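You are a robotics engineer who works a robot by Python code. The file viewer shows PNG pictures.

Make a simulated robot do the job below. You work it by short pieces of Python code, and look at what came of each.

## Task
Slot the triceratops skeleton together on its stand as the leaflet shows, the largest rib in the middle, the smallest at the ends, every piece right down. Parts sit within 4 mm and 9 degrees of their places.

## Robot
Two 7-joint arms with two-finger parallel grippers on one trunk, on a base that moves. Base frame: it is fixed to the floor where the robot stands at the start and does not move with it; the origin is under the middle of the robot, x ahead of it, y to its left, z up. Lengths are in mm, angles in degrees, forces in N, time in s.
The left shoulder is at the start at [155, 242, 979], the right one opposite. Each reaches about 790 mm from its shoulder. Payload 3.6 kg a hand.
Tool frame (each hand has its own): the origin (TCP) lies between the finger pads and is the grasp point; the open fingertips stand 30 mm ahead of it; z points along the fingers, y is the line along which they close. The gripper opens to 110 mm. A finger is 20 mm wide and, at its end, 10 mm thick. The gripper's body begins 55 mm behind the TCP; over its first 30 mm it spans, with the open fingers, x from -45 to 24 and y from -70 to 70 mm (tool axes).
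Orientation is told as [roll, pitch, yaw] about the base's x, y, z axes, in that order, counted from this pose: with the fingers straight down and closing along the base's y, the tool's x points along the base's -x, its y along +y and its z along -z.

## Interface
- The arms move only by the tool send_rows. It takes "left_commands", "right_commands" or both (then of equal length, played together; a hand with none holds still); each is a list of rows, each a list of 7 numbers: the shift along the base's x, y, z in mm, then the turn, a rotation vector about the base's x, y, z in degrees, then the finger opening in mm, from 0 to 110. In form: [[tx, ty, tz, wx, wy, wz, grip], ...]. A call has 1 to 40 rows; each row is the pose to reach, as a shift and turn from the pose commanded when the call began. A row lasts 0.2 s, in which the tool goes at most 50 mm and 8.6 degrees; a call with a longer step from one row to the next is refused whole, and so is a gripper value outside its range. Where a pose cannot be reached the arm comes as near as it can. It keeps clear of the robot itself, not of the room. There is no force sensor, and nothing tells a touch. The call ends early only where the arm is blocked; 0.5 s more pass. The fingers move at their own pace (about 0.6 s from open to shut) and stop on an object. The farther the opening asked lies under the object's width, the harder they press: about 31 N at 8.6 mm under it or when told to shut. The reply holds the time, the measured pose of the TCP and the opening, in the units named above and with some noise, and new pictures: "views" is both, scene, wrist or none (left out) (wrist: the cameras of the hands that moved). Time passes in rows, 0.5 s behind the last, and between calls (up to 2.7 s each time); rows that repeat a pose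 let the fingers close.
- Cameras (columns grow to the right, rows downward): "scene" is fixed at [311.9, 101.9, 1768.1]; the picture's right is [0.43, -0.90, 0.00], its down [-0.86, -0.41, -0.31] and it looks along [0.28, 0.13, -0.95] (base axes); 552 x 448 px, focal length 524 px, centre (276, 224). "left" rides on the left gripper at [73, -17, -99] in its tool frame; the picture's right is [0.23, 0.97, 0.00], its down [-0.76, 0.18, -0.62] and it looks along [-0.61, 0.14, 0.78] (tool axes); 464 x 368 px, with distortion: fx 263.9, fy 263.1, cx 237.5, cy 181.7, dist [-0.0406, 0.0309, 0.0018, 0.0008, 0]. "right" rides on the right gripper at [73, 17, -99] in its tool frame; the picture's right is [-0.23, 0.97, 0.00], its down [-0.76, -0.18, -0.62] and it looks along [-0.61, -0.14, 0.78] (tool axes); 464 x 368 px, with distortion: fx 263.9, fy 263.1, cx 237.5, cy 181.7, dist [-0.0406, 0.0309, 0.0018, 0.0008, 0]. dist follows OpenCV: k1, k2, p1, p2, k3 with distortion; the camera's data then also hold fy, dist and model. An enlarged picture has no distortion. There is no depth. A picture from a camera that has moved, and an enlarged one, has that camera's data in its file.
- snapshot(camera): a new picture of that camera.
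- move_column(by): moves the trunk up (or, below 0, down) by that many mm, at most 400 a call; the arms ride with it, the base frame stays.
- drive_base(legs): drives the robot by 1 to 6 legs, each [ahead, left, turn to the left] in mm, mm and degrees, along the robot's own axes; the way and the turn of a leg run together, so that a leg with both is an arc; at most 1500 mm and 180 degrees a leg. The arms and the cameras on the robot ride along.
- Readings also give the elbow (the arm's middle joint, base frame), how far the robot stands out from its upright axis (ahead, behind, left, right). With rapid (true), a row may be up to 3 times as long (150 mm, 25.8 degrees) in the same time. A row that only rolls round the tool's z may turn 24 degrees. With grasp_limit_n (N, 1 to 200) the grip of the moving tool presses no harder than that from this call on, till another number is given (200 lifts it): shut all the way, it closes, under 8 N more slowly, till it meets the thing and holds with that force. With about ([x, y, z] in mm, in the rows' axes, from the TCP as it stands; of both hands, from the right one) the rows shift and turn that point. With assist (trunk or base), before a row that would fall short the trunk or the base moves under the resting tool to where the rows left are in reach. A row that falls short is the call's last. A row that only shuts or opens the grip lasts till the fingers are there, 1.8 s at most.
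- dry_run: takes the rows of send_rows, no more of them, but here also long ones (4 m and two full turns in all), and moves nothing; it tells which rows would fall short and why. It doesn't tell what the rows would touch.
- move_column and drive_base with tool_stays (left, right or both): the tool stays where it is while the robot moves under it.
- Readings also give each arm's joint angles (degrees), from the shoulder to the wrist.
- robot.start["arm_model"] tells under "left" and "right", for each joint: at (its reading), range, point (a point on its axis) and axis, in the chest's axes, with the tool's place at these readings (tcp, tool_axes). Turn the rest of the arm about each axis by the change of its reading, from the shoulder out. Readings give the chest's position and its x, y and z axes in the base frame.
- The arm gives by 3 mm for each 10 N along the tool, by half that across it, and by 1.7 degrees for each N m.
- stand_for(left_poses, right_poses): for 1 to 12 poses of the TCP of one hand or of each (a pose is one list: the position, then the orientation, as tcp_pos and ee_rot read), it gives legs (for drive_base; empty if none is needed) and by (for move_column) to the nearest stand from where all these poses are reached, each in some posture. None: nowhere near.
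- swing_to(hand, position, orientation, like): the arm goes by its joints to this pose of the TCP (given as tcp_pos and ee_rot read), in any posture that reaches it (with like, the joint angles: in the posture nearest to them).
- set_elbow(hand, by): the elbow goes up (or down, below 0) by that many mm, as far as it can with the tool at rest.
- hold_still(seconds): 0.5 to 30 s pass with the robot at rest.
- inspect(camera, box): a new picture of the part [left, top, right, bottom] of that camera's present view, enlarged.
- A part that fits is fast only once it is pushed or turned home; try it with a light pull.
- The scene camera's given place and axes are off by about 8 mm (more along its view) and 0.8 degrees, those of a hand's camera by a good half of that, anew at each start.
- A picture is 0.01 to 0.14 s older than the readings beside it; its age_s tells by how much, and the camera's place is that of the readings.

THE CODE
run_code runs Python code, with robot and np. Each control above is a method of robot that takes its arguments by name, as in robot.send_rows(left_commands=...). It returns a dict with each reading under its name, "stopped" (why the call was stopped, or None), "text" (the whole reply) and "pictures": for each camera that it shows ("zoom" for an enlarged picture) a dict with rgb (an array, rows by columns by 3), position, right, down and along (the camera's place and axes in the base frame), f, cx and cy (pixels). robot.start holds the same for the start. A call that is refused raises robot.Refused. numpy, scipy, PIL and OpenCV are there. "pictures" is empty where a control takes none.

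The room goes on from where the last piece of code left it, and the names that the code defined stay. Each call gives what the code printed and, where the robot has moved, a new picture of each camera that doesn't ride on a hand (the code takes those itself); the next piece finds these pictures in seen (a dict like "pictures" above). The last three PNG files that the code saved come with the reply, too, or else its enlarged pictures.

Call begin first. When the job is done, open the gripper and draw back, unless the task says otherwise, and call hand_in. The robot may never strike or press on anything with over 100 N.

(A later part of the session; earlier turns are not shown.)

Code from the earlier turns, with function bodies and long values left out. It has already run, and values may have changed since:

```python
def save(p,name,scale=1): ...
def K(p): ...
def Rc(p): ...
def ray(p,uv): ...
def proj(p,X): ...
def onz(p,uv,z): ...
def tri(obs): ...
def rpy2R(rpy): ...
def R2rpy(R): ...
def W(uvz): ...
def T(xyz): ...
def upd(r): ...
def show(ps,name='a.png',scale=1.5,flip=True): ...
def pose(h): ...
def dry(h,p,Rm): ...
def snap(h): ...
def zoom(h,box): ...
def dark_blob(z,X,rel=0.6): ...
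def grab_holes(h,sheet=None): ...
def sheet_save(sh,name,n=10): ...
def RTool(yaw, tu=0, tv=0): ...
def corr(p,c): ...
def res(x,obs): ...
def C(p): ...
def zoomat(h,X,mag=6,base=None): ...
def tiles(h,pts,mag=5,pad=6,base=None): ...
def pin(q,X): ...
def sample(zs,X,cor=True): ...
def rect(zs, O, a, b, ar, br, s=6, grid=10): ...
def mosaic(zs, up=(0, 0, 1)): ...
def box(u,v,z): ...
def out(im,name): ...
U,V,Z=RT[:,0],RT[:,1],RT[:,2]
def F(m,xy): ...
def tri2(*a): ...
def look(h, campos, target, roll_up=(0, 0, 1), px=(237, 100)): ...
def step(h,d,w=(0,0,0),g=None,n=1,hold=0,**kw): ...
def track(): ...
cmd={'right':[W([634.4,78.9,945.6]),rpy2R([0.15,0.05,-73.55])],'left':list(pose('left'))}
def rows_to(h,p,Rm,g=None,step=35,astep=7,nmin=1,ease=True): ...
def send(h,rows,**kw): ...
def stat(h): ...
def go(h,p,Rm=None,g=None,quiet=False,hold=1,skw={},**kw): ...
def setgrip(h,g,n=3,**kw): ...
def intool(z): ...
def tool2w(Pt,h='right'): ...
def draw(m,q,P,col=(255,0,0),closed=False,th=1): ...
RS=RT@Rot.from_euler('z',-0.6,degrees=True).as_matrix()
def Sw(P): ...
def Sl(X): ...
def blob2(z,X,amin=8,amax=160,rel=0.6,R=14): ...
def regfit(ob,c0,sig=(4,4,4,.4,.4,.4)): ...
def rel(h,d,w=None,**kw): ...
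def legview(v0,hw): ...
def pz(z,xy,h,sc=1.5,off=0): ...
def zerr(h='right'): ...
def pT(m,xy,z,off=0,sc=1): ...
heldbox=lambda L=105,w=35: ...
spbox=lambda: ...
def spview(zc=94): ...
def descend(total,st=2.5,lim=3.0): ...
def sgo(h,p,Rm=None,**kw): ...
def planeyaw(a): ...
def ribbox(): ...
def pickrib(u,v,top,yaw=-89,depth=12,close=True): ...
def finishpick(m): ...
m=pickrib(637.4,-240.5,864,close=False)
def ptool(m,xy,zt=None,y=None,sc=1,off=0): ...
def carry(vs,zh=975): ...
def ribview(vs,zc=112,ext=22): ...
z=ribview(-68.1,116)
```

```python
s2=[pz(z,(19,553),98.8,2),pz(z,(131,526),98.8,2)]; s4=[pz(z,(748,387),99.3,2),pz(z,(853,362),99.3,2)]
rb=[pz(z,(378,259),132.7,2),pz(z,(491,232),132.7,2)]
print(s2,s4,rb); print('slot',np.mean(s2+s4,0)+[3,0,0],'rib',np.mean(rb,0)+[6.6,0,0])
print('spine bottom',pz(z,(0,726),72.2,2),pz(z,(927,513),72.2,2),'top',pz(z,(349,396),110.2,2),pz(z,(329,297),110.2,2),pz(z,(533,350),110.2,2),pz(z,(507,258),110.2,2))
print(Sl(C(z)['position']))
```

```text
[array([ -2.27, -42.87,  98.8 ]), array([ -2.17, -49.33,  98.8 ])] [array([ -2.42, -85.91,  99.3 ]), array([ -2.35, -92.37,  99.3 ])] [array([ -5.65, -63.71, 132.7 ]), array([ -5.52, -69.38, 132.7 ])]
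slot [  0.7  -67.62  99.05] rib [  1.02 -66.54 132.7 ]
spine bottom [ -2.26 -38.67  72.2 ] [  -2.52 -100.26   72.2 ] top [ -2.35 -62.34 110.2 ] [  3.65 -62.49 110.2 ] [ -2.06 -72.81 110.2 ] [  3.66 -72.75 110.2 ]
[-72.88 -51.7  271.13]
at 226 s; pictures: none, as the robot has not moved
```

```python
rel('right',[-0.3,-1.1,-3],step=2,hold=2)
print(descend(26))
z=ribview(-68.1,112)
```

```text
right cmd [710.29 324.7  972.  ] err [0.18 1.03 0.1 ] [ 0.2 -0.1 -0. ] w 4.6 q [ 134    9  -86   77 -116  127 -154]
right cmd [710.29 324.7  969.5 ] err [-0.23  1.77  1.1 ] [ 0.2 -0.1 -0.1] w 4.6 q [ 134    9  -86   77 -116  127 -154]
right cmd [710.29 324.7  967.  ] err [ 0.21  1.12 -0.2 ] [ 0.2 -0.1 -0.1] w 4.6 q [ 134    9  -86   77 -116  127 -153]
right cmd [710.29 324.7  964.5 ] err [ 0.02  0.13 -0.2 ] [ 0.2 -0.1 -0.1] w 4.6 q [ 133    9  -86   78 -116  126 -153]
right cmd [710.29 324.7  962.  ] err [-0.34  0.34 -0.2 ] [ 0.2 -0.1 -0.1] w 4.6 q [ 133    9  -86   78 -116  126 -152]
right cmd [710.29 324.7  959.5 ] err [-0.46  1.32 -0.2 ] [ 0.2 -0.1 -0. ] w 4.6 q [ 133    9  -86   78 -116  126 -152]
right cmd [710.29 324.7  957.  ] err [-0.64  0.02  0.4 ] [ 0.2 -0.1 -0. ] w 4.6 q [ 132   10  -86   79 -116  126 -152]
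right cmd [710.29 324.7  954.5 ] err [0.82 0.73 0.2 ] [ 0.2 -0.1 -0.1] w 4.6 q [ 132   10  -86   79 -116  125 -152]
right cmd [710.29 324.7  952.  ] err [ 0.23 -0.55 -0.4 ] [ 0.2 -0.1 -0.1] w 4.6 q [ 132   10  -86   79 -116  125 -151]
right cmd [710.29 324.7  949.5 ] err [-0.48  0.91 -1.  ] [ 0.2 -0.1 -0.1] w 4.6 q [ 132   10  -86   79 -116  125 -151]
right cmd [710.29 324.7  947.  ] err [0.58 1.32 2.1 ] [ 0.2 -0.3 -0.1] w 4.6 q [ 131   10  -86   80 -116  124 -151]
right cmd [710.29 324.7  946.  ] err [0.39 1.38 3.  ] [ 0.2 -0.3 -0.1] w 4.6 q [ 131   10  -86   80 -116  124 -151]
26.0
at 239 s; pictures: scene, a.png, b.png
```

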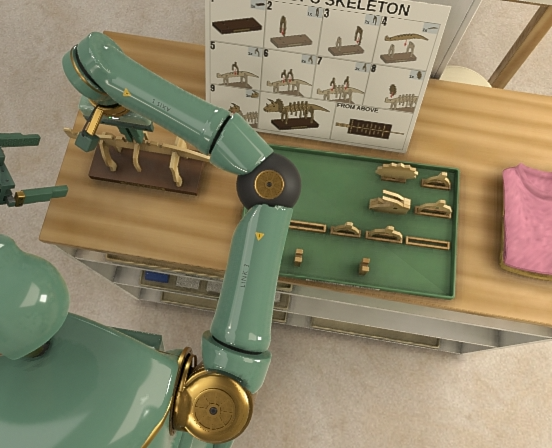

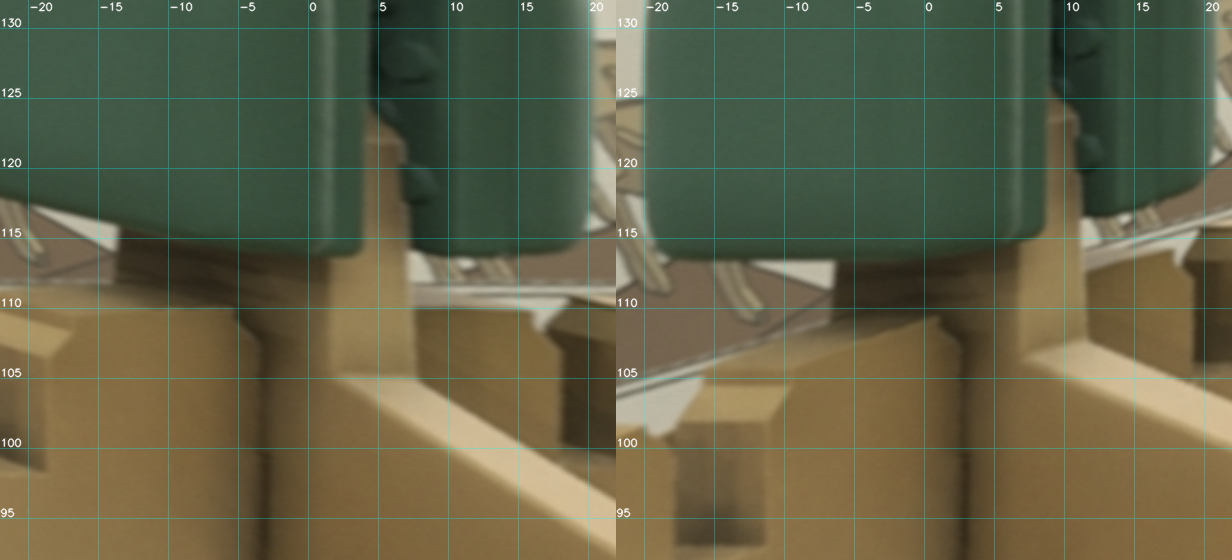

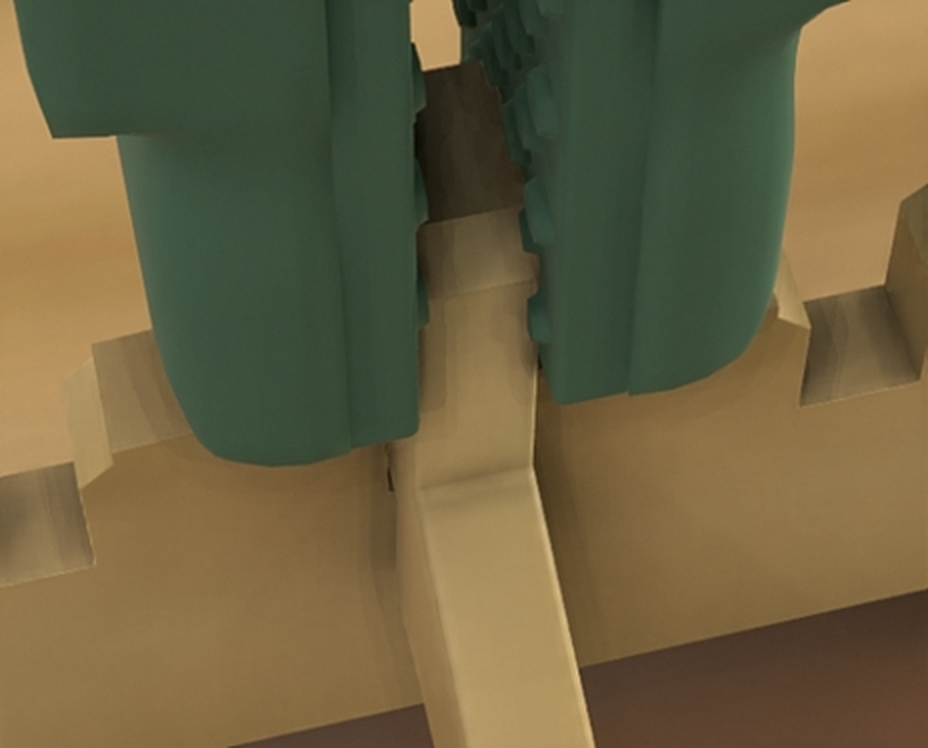

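```python
def release(press=2.5,op=10.5):
    rel('right',[0,0,-press],step=1.5,hold=2)
    e=zerr()
    rel('right',[0,0,max(e-0.7,0)],step=3)
    setgrip('right',op)
    rel('right',[0,0,22],step=6,quiet=True)
    rel('right',[0,0,30],step=20,g=24,quiet=True)
def overview(name='b.png'):
    zl=tiles('left',Sw([[a,b,c] for a in(-40,40) for b in(110,-160) for c in(20,150)]),3)
    m=mosaic(zl); out(m['rgb'][::-1,::-1],name)
def totray():
    sgo('right',W([675,150,1000]),RTool(-45),quiet=True)
    sgo('right',W([650,-40,960]),RTool(-85),quiet=True)
release()
overview()
totray()
m=pickrib(637,-155.7,857,close=False)
```

```text
right cmd [710.29 324.7  943.5 ] err [0.2  1.44 5.4 ] [ 0.3  -0.31 -0.1 ] w 4.6 q [ 131   10  -86   80 -116  124 -150]
right cmd [710.29 324.7  948.2 ] err [0.36 1.28 1.  ] [ 0.2 -0.2 -0.1] w 4.6 q [ 132   10  -86   80 -116  124 -151]
right cmd [710.29 324.7  948.2 ] err [0.42 1.48 0.8 ] [ 0.2 -0.2 -0.1] w 11.0 q [ 132   10  -86   80 -116  124 -151]
right cmd [ 637.8 -155.7  896.5] err [ 0.46  1.06 -1.  ] [-0.   0.  -0.1] w 23.9 q [ 138   82  -97  100 -134  136 -123]
right cmd [ 637.8 -155.7  874.5] err [-0.19  0.62 -0.9 ] [-0.1 -0.  -0.1] w 23.9 q [ 134   83  -97  102 -132  130 -119]
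at 253 s; pictures: scene, b.png, a.png
```

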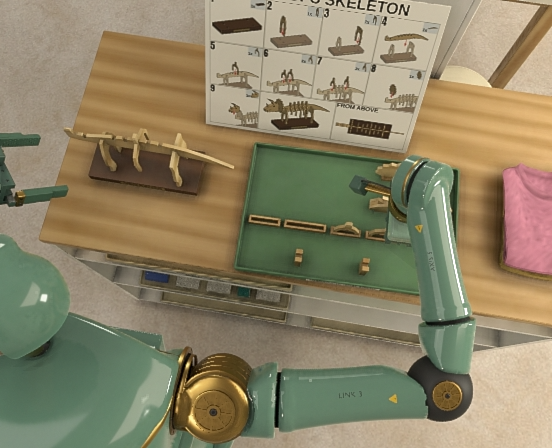

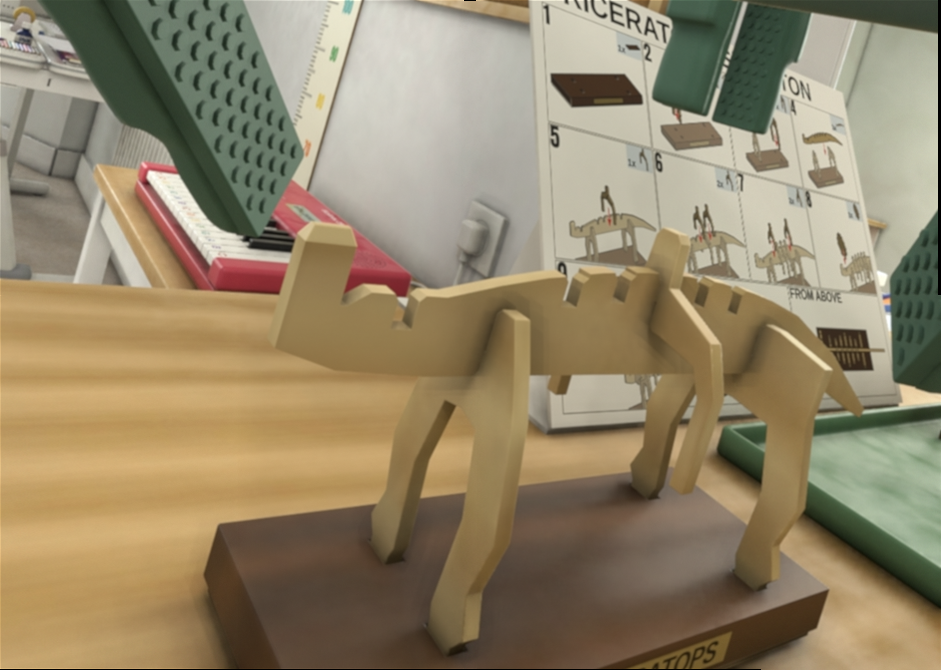

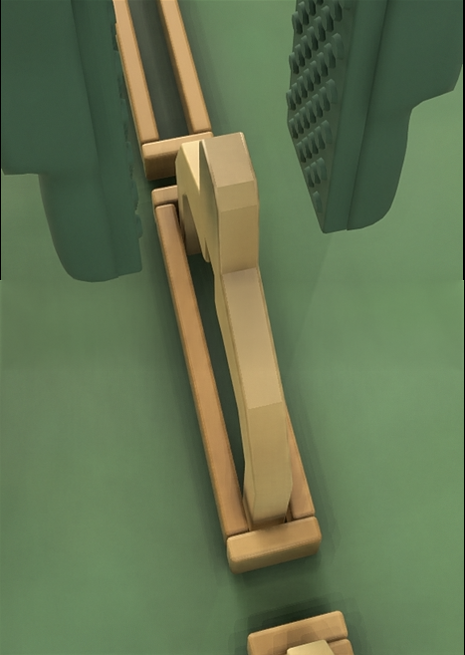

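```python
P=np.array([ptool(m,xy,17) for xy in [(203,139),(243,131),(216,187),(256,179)]]); print(P,P.mean(0))
def centre(P):
    c=np.mean(P,0); d=cmd['right'][1]@np.array([c[0],c[1]+1.0,0])
    if np.linalg.norm(d)>0.6: go('right',cmd['right'][0]+d,hold=2)
centre(P)
m3=finishpick(m); 
import shutil; shutil.copy('a.png','c.png')
carry(-89.6)
z=ribview(-89.6,116)
```

```text
[[-3.34  0.41 17.  ]
 [-3.39 -5.13 17.  ]
 [ 4.37  0.34 17.  ]
 [ 4.37 -5.01 17.  ]] [ 0.5  -2.35 17.  ]
right cmd [ 636.44 -155.22  874.5 ] err [0.23 0.84 0.5 ] [ 0.  -0.1 -0.1] w 23.9 q [ 134   84  -97  102 -132  130 -119]
right cmd [ 636.44 -155.22  874.5 ] err [0.24 0.52 0.6 ] [-0.   0.  -0.1] w 4.7 q [ 134   84  -97  102 -132  130 -119]
right cmd [ 636.44 -155.22  892.5 ] err [0.64 0.82 0.  ] [-0.   0.  -0.1] w 4.7 q [ 136   83  -96  101 -134  135 -122]
right cmd [710.38 304.3  975.  ] err [-0.27  1.2  -0.3 ] [-0.  -0.3 -0.4] w 4.7 q [ 134   12  -85   80 -116  128 -155]
at 266 s; pictures: scene, c.png, a.png, b.png
```

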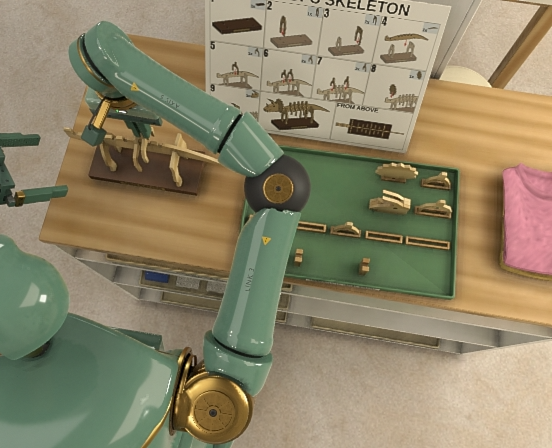

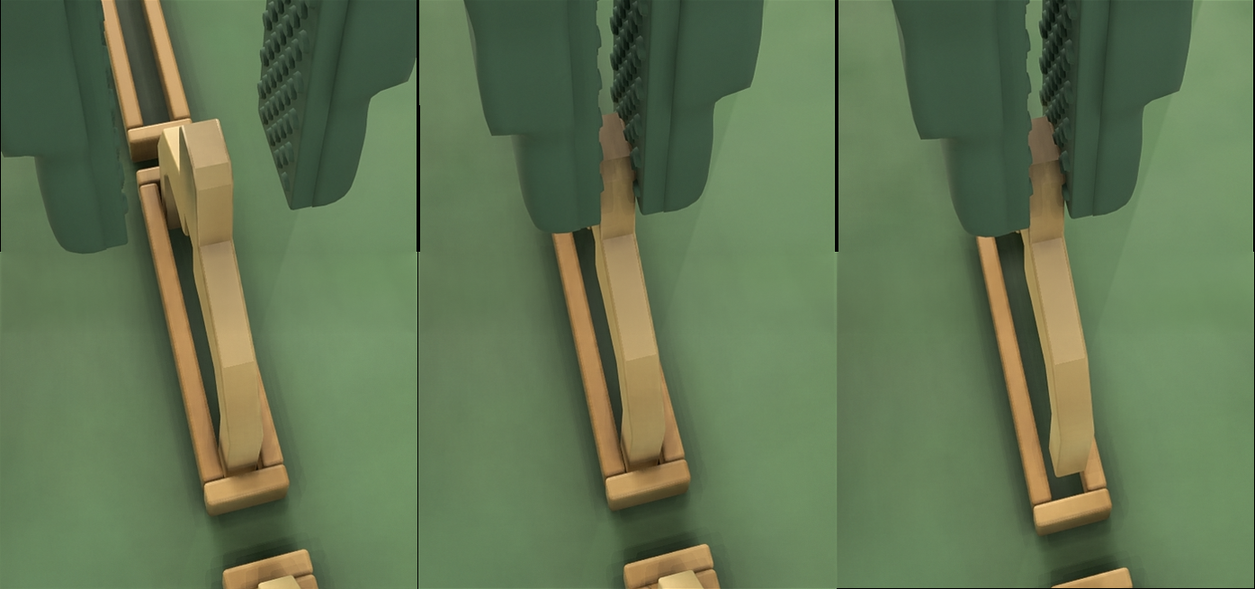

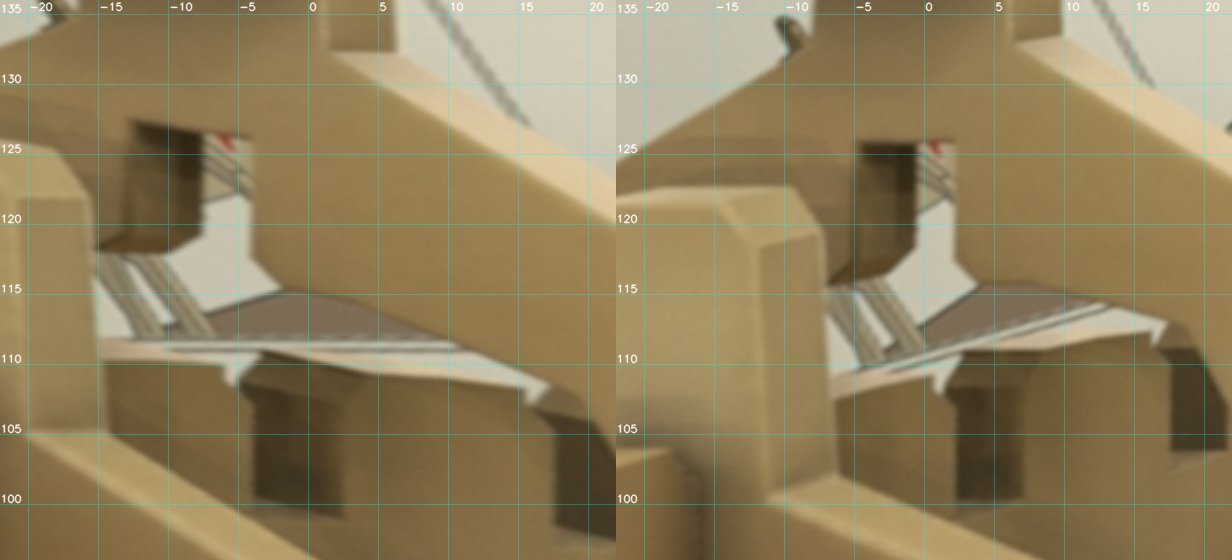

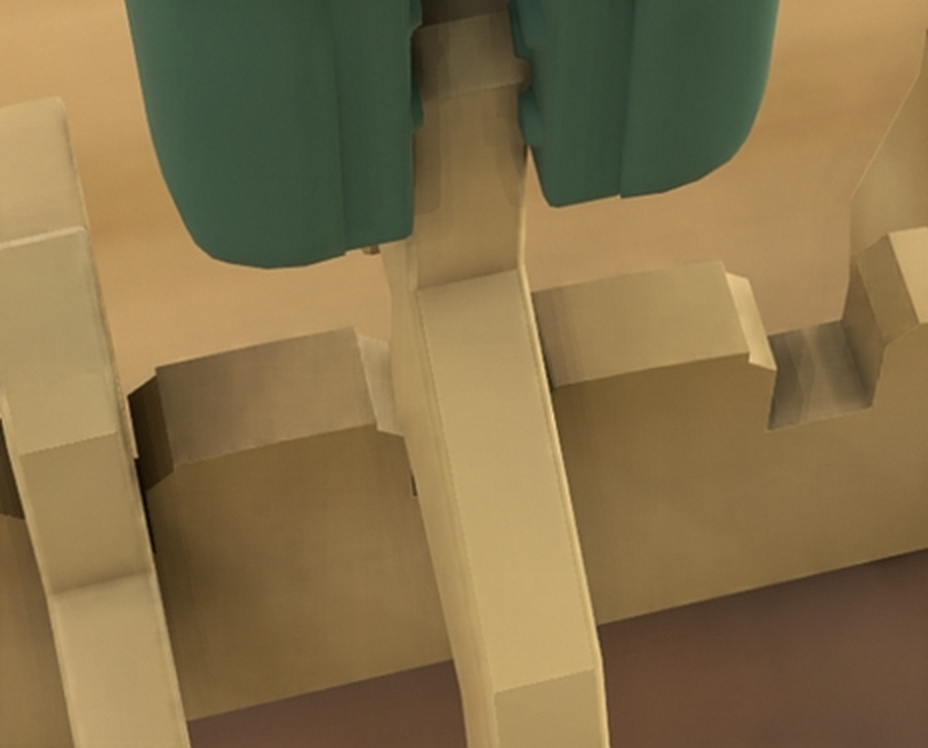

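```python
def ribcalc(z,slotpts,zf,dv,ribpts,zr):
    s_=np.mean([pz(z,p_,zf,2) for p_ in slotpts],0)+[3,dv,0]; r_=np.mean([pz(z,p_,zr,2) for p_ in ribpts],0)+[6.6,0,0]
    print('slot',s_,'rib',r_,'offset',(r_-s_)[:2]); return (r_-s_)[:2]
d=ribcalc(z,[(768,430),(871,406)],97.2,21.5,[(418,290),(518,268)],132.7)
assert np.abs(d).max()<2.5
rel('right',[-d[0],-d[1],-3],step=2,hold=2)
def descend(total,st=2.5,lim=3.0):
    done=0; log=[]
    while done<total-1e-6:
        s_=min(st,total-done); rel('right',[0,0,-s_],step=1.5,quiet=True); done+=s_; log.append(round(zerr(),1))
        if zerr()>lim: break
    print('down',done,'z errors',[float(x) for x in log]); stat('right')
    return done
descend(26.5)
z=ribview(-89.6,112)
```

```text
slot [ -0.97 -90.04  97.2 ] rib [ -1.11 -89.34 132.7 ] offset [-0.15  0.71]
right cmd [710.52 303.59 972.  ] err [-0.83  1.19 -0.6 ] [-0.  -0.3 -0.3] w 4.7 q [ 134   13  -85   80 -117  128 -154]
down 26.5 z errors [-0.8, 1.3, 0.3, -0.1, 0.1, 0.2, -1.1, -0.5, 0.5, 2.0, 3.4]
right cmd [710.52 303.59 945.5 ] err [0.44 1.24 3.4 ] [ 0.1 -0.4 -0.4] w 4.7 q [ 131   13  -85   83 -117  125 -152]
at 279 s; pictures: scene, a.png, b.png
```

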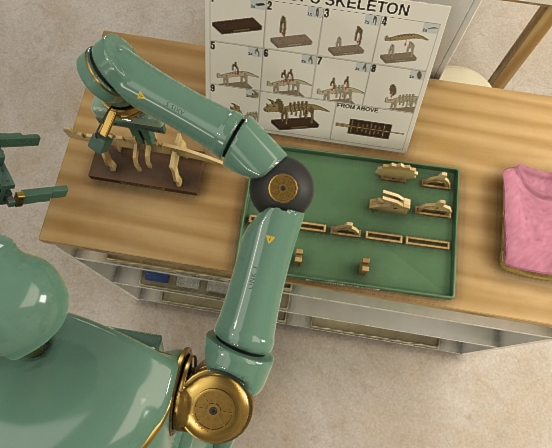

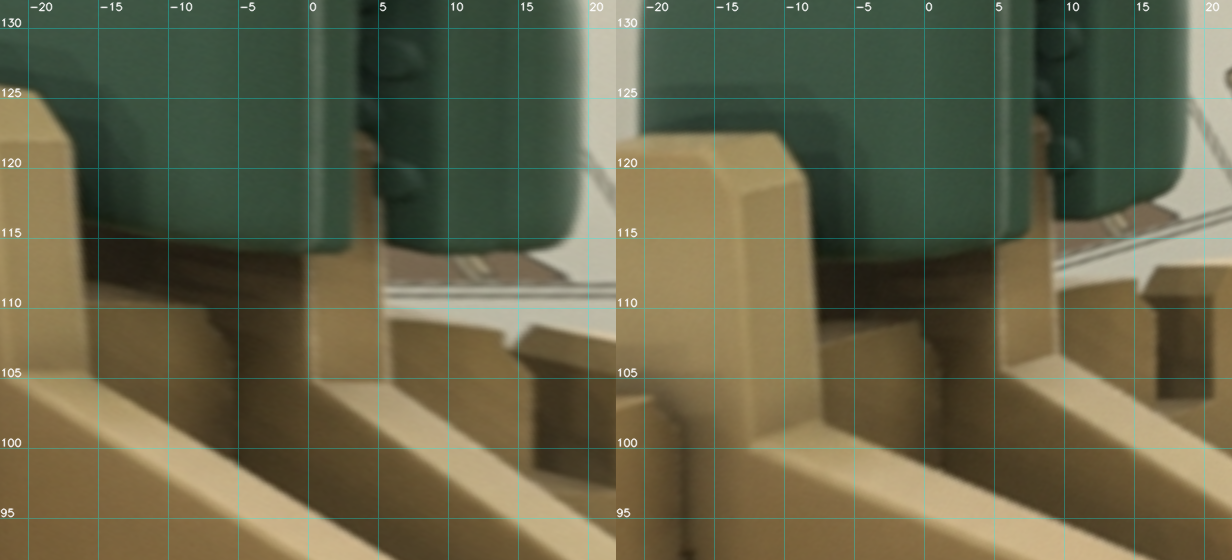

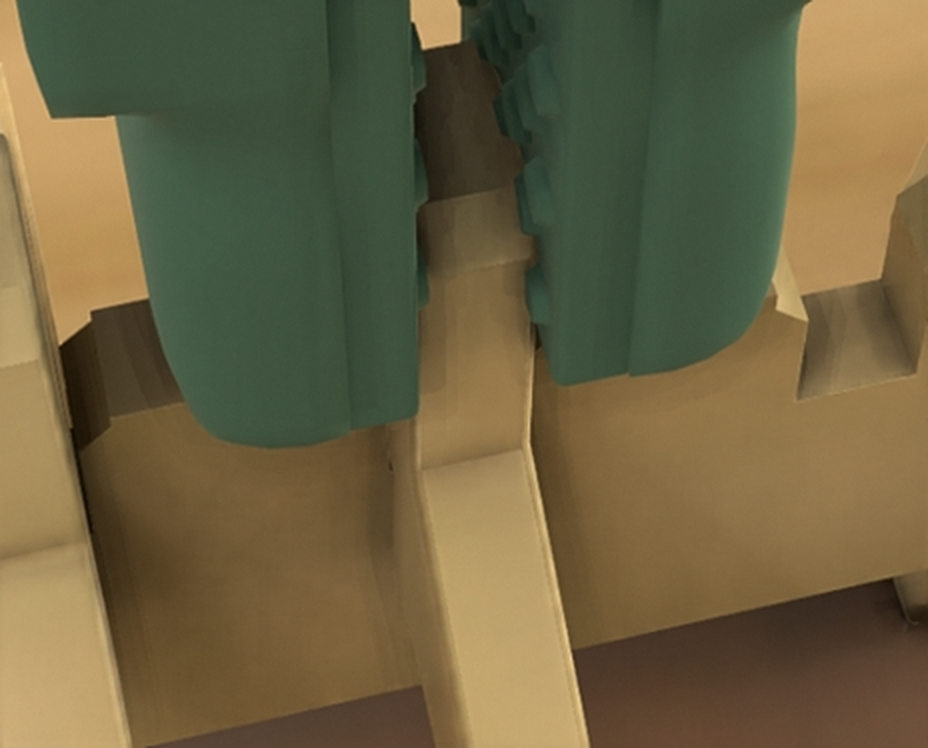

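```python
release(2.0)
overview()
totray()
sgo('right',W([690,-200,930]),RTool(-89),quiet=True)
m=pickrib(702.3,-247.3,857,close=False)
```

```text
right cmd [710.52 303.59 943.5 ] err [0.18 1.42 5.3 ] [ 0.1 -0.5 -0.2] w 4.7 q [ 131   13  -85   83 -117  125 -151]
right cmd [710.52 303.59 948.1 ] err [0.2  0.79 1.  ] [-0.  -0.4 -0.2] w 4.7 q [ 131   14  -85   83 -117  125 -151]
right cmd [710.52 303.59 948.1 ] err [0.1  0.81 0.4 ] [-0.1  0.1 -0.2] w 10.7 q [ 131   13  -86   82 -117  126 -152]
right cmd [ 703.1 -247.3  896.5] err [1.34 2.34 1.1 ] [ 0.2 -0.1 -0.3] w 23.8 q [ 135   70 -100   66 -134  129 -142]
right cmd [ 703.1 -247.3  874.5] err [-0.3   1.05 -0.3 ] [ 0.1 -0.1 -0.4] w 23.8 q [ 131   72  -99   68 -131  125 -138]
at 294 s; pictures: scene, b.png, a.png
```

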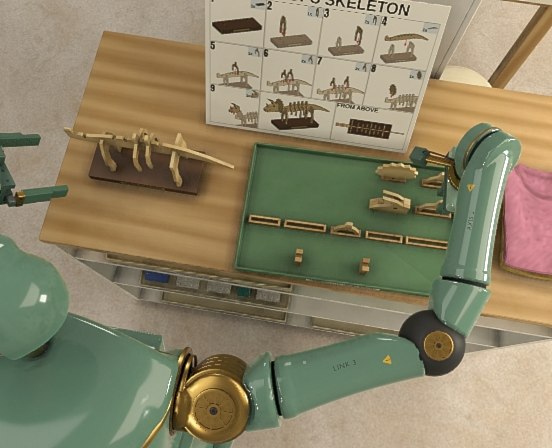

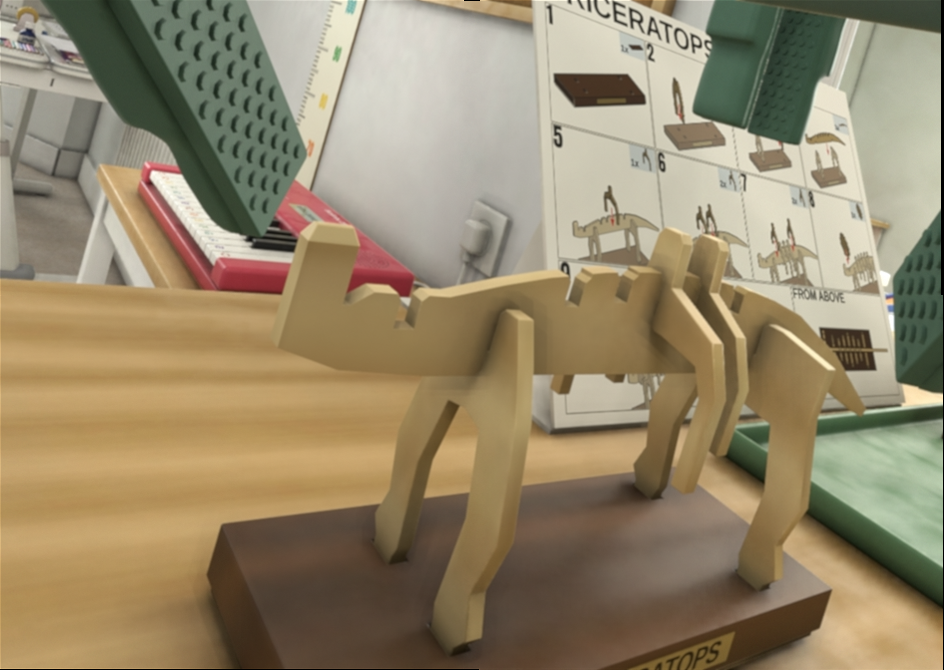

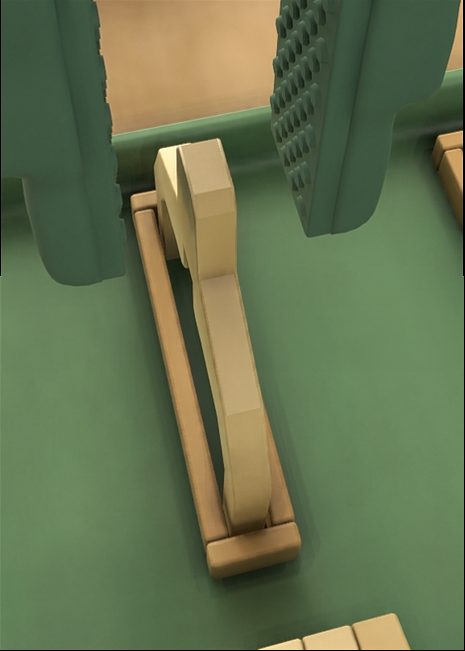

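```python
P=np.array([ptool(m,xy,17) for xy in [(179,146),(219,138),(193,195),(233,187)]]); print(P.mean(0))
centre(P)
m3=finishpick(m); shutil.copy('a.png','c.png')
carry(-46.6)
z=ribview(-46.6,116)
```

```text
[ 0.78 -1.26 17.  ]
right cmd [ 702.83 -246.53  874.5 ] err [-0.61  1.81  0.5 ] [ 0.1 -0.1 -0.4] w 23.8 q [ 131   72  -99   68 -132  125 -138]
right cmd [ 702.83 -246.53  874.5 ] err [-0.1   1.76  0.  ] [ 0.1 -0.1 -0.4] w 5.0 q [ 131   72  -99   68 -131  125 -138]
right cmd [ 702.83 -246.53  892.5 ] err [-0.1   0.72 -0.7 ] [ 0.1 -0.1 -0.4] w 5.0 q [ 134   71 -100   67 -133  128 -141]
right cmd [710.83 347.3  975.  ] err [-0.12  0.37 -0.3 ] [ 0.1 -0.2 -0.1] w 5.0 q [ 136    5  -88   72 -113  126 -154]
at 308 s; pictures: scene, c.png, a.png, b.png
```

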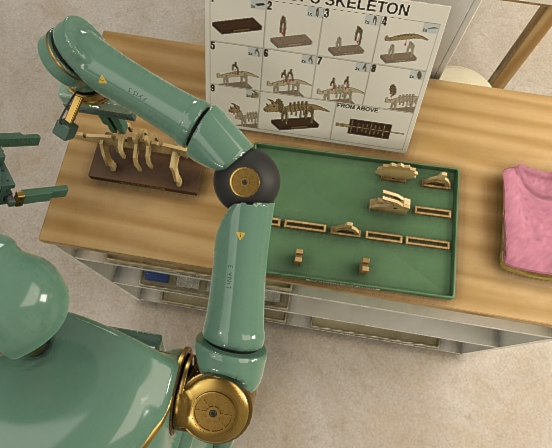

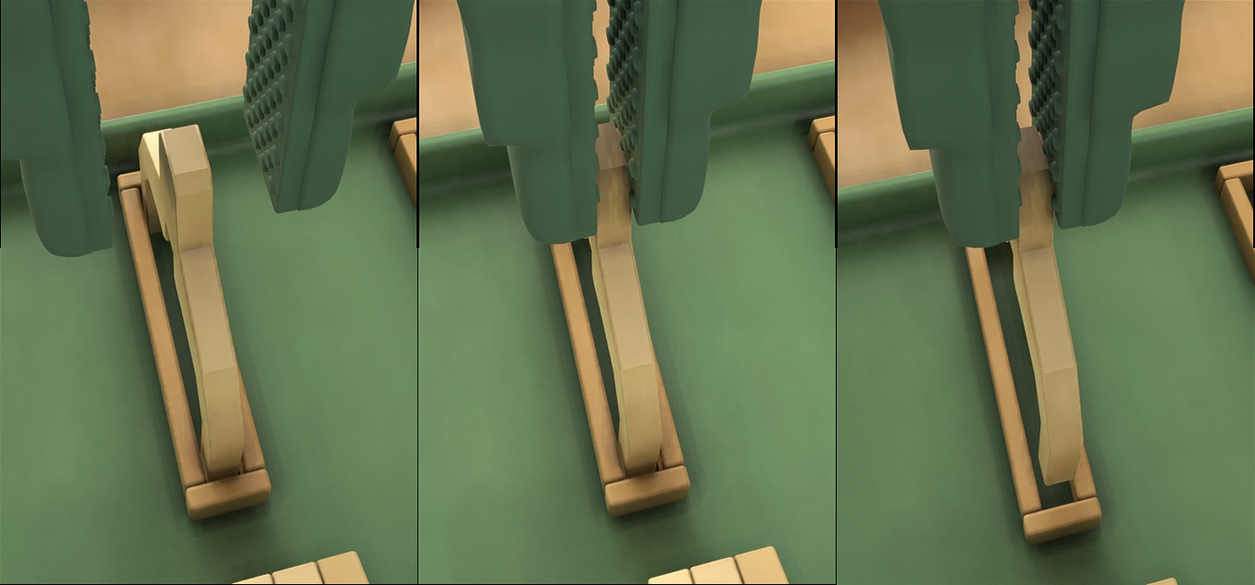

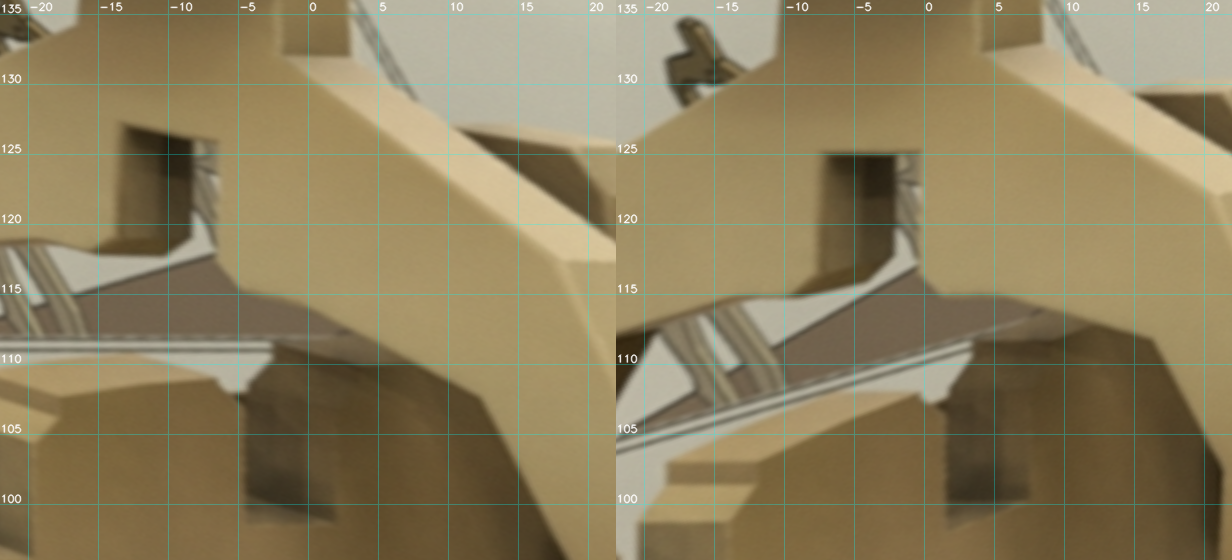

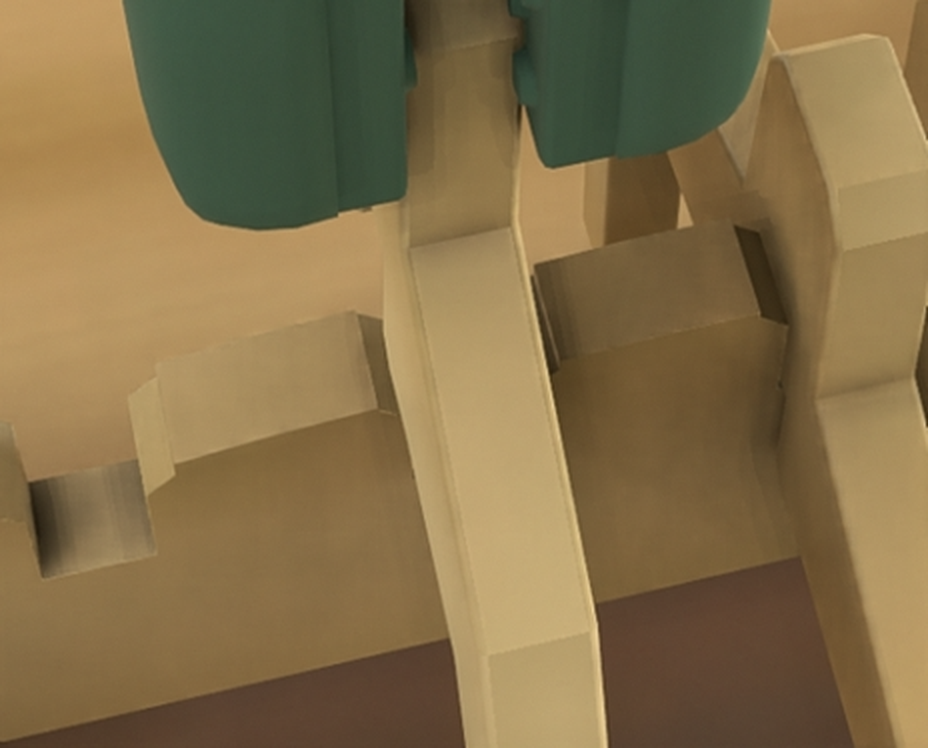

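```python
d=ribcalc(z,[(43,578),(156,553)],96,-21.5,[(411,249),(512,227)],132.3)
assert np.abs(d).max()<2.5
rel('right',[-d[0],-d[1],-3],step=2,hold=2)
z=ribview(-46.6,116)
```

```text
slot [  0.34 -47.16  96.  ] rib [  1.27 -46.37 132.3 ] offset [0.93 0.78]
right cmd [709.89 346.52 972.  ] err [ 1.52  1.04 -1.3 ] [ 0.1 -0.2 -0.1] w 5.0 q [ 135    5  -87   73 -113  125 -153]
at 310 s; pictures: scene, a.png, b.png
```

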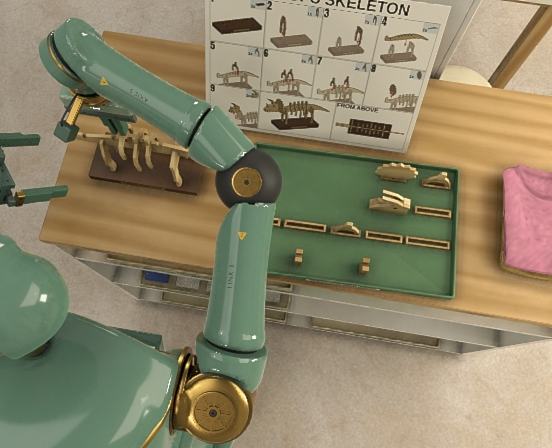

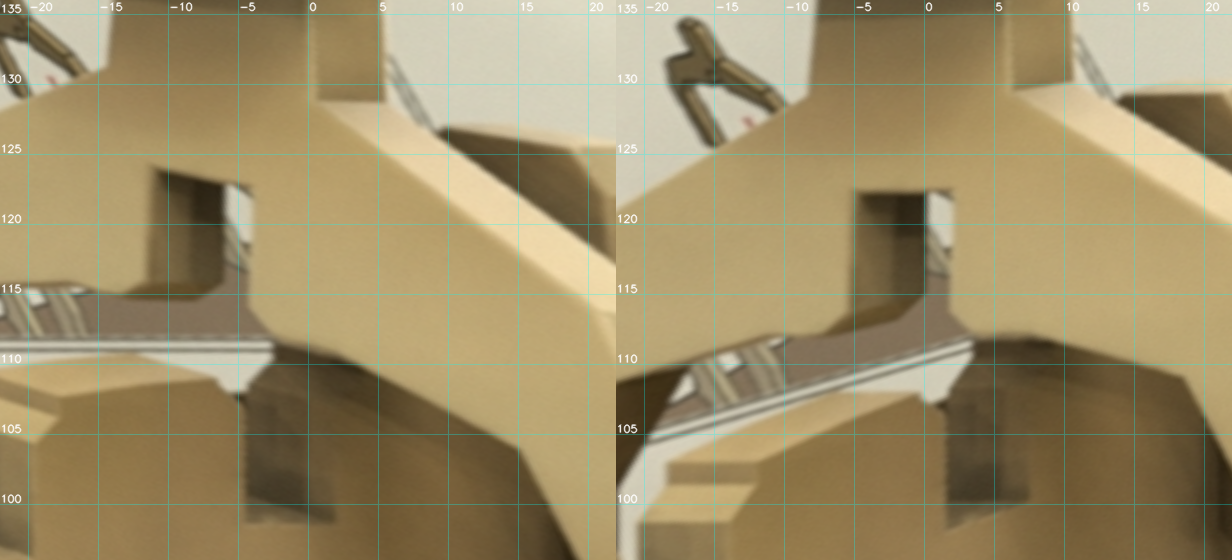

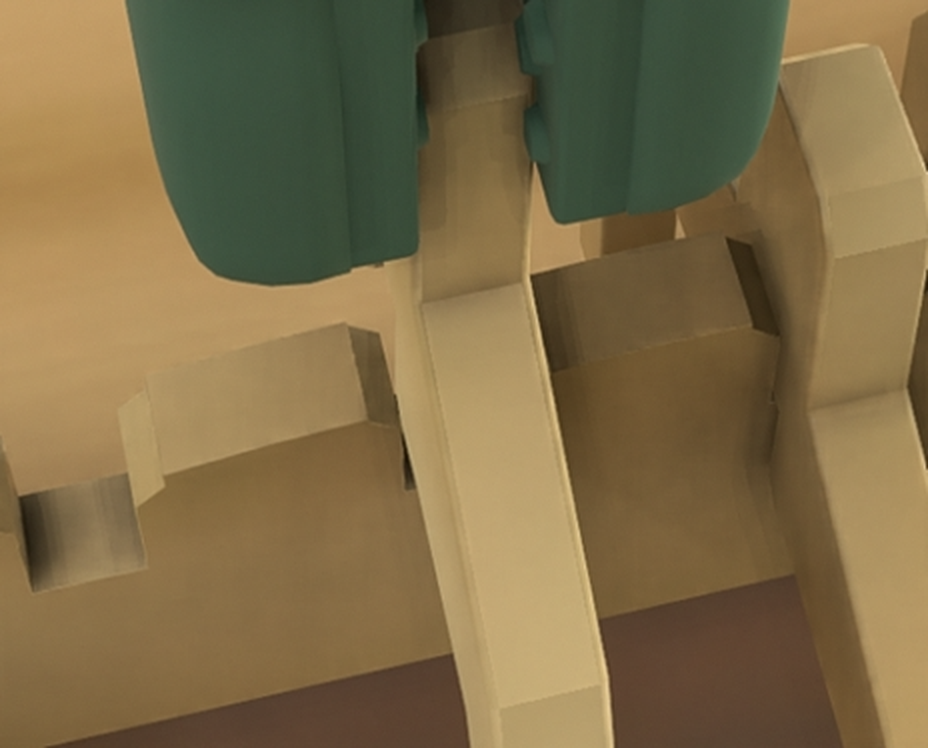

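```python
descend(27)
z=ribview(-46.6,112)
```

```text
down 27.0 z errors [0.3, -0.5, 0.1, -0.1, -0.2, 1.3, 0.5, -1.2, -1.1, 0.5, 2.4]
right cmd [709.89 346.52 945.  ] err [-0.22  0.82  2.4 ] [ 0.1 -0.3 -0.1] w 5.0 q [ 132    6  -87   76 -114  122 -150]
at 322 s; pictures: scene, a.png, b.png
```

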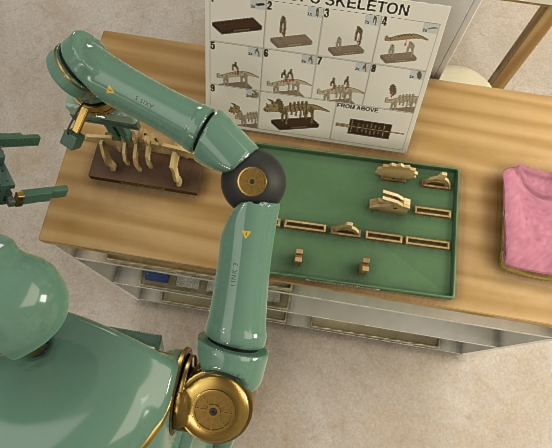

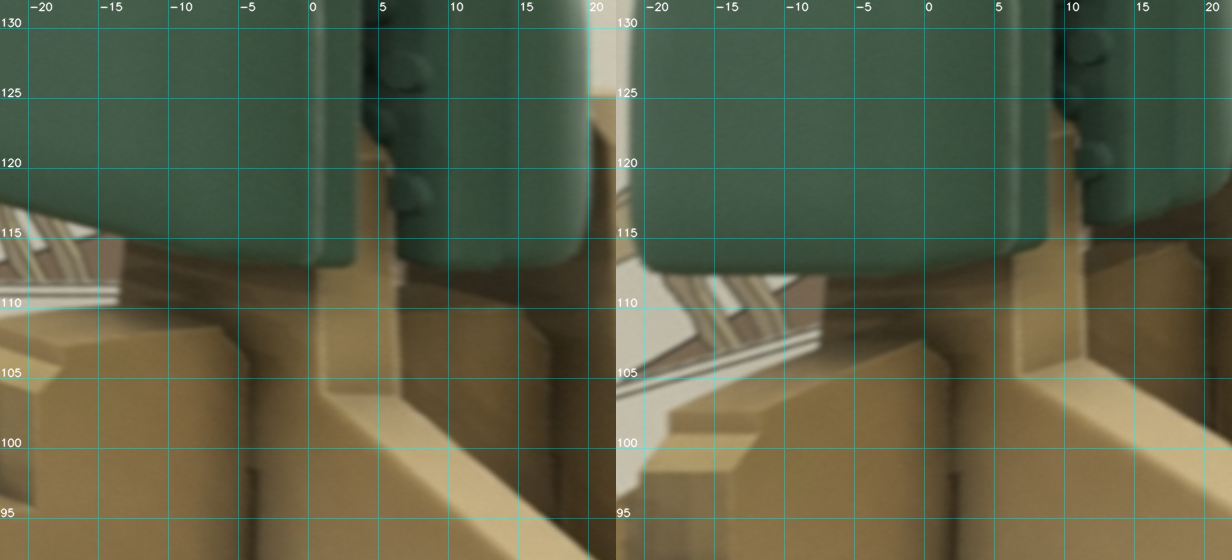

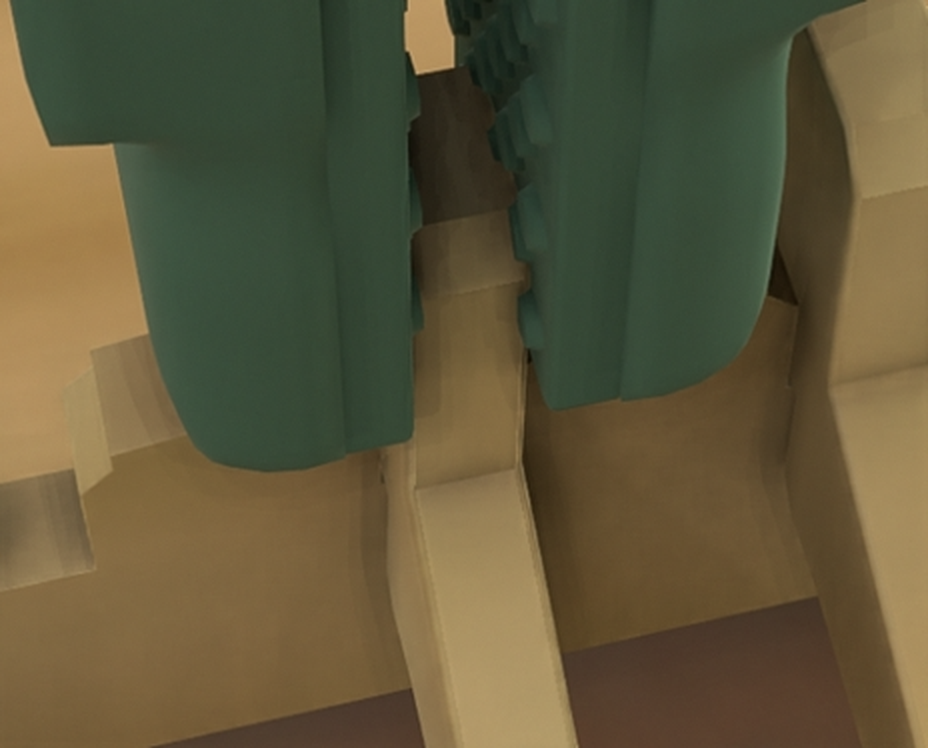

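```python
release(2.5)
overview()
totray()
m=pickrib(634.4,-81.0,850,close=False)
```

```text
right cmd [709.89 346.52 942.5 ] err [-0.29  1.26  4.7 ] [ 0.2 -0.3 -0. ] w 5.0 q [ 132    6  -87   76 -114  122 -149]
right cmd [709.89 346.52 946.5 ] err [-0.13  1.11  1.  ] [ 0.  -0.2 -0.1] w 5.0 q [ 133    6  -88   76 -114  122 -150]
right cmd [709.89 346.52 946.5 ] err [ 1.16 -0.53 -0.9 ] [ 0.  -0.2 -0.1] w 10.7 q [ 132    6  -88   76 -114  122 -150]
right cmd [635.2 -81.  889.5] err [ 0.67  1.01 -1.1 ] [-0.09 -0.4  -0.2 ] w 23.9 q [ 131   79  -92  111 -128  130 -104]
right cmd [635.2 -81.  867.5] err [-1.36  0.15  0.  ] [-0.09 -0.4  -0.2 ] w 23.9 q [ 127   80  -92  113 -127  125 -101]
at 336 s; pictures: scene, b.png, a.png
```

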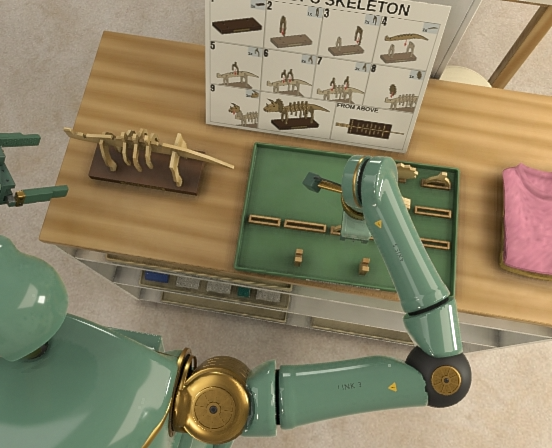

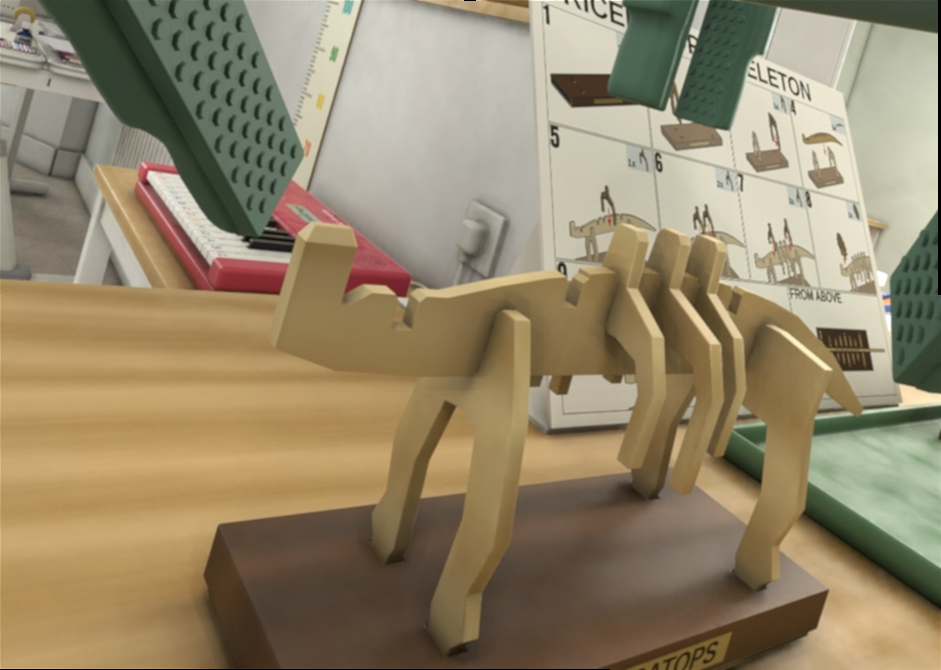

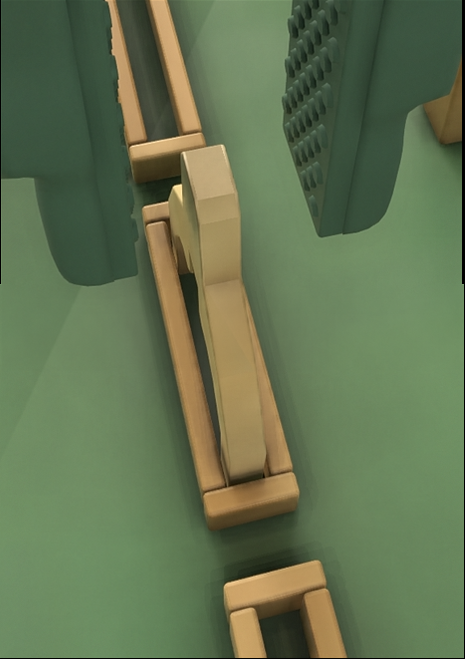

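```python
P=np.array([ptool(m,xy,17) for xy in [(182,152),(224,144),(196,201),(237,192)]]); print(P.mean(0))
centre(P)
m3=finishpick(m); shutil.copy('a.png','c.png')
carry(-111.8,973)
z=ribview(-111.1,114)
```

```text
[ 1.44 -0.   17.  ]
right cmd [636.17 -79.55 867.5 ] err [-0.84  1.28 -0.8 ] [-0.09 -0.4  -0.2 ] w 23.9 q [ 127   79  -92  113 -127  125 -101]
right cmd [636.17 -79.55 867.5 ] err [-0.99  1.12 -1.1 ] [ 0.1 -0.1 -0.3] w 5.1 q [ 127   79  -92  112 -127  125 -101]
right cmd [636.17 -79.55 885.5 ] err [0.09 0.9  0.1 ] [-0.1 -0.3 -0.3] w 5.1 q [ 130   79  -91  112 -128  129 -103]
right cmd [710.14 282.1  973.  ] err [-0.55  1.23 -0.6 ] [ 0.1 -0.3 -0.4] w 5.1 q [ 133   16  -85   83 -117  128 -155]
at 348 s; pictures: scene, c.png, a.png, b.png
```

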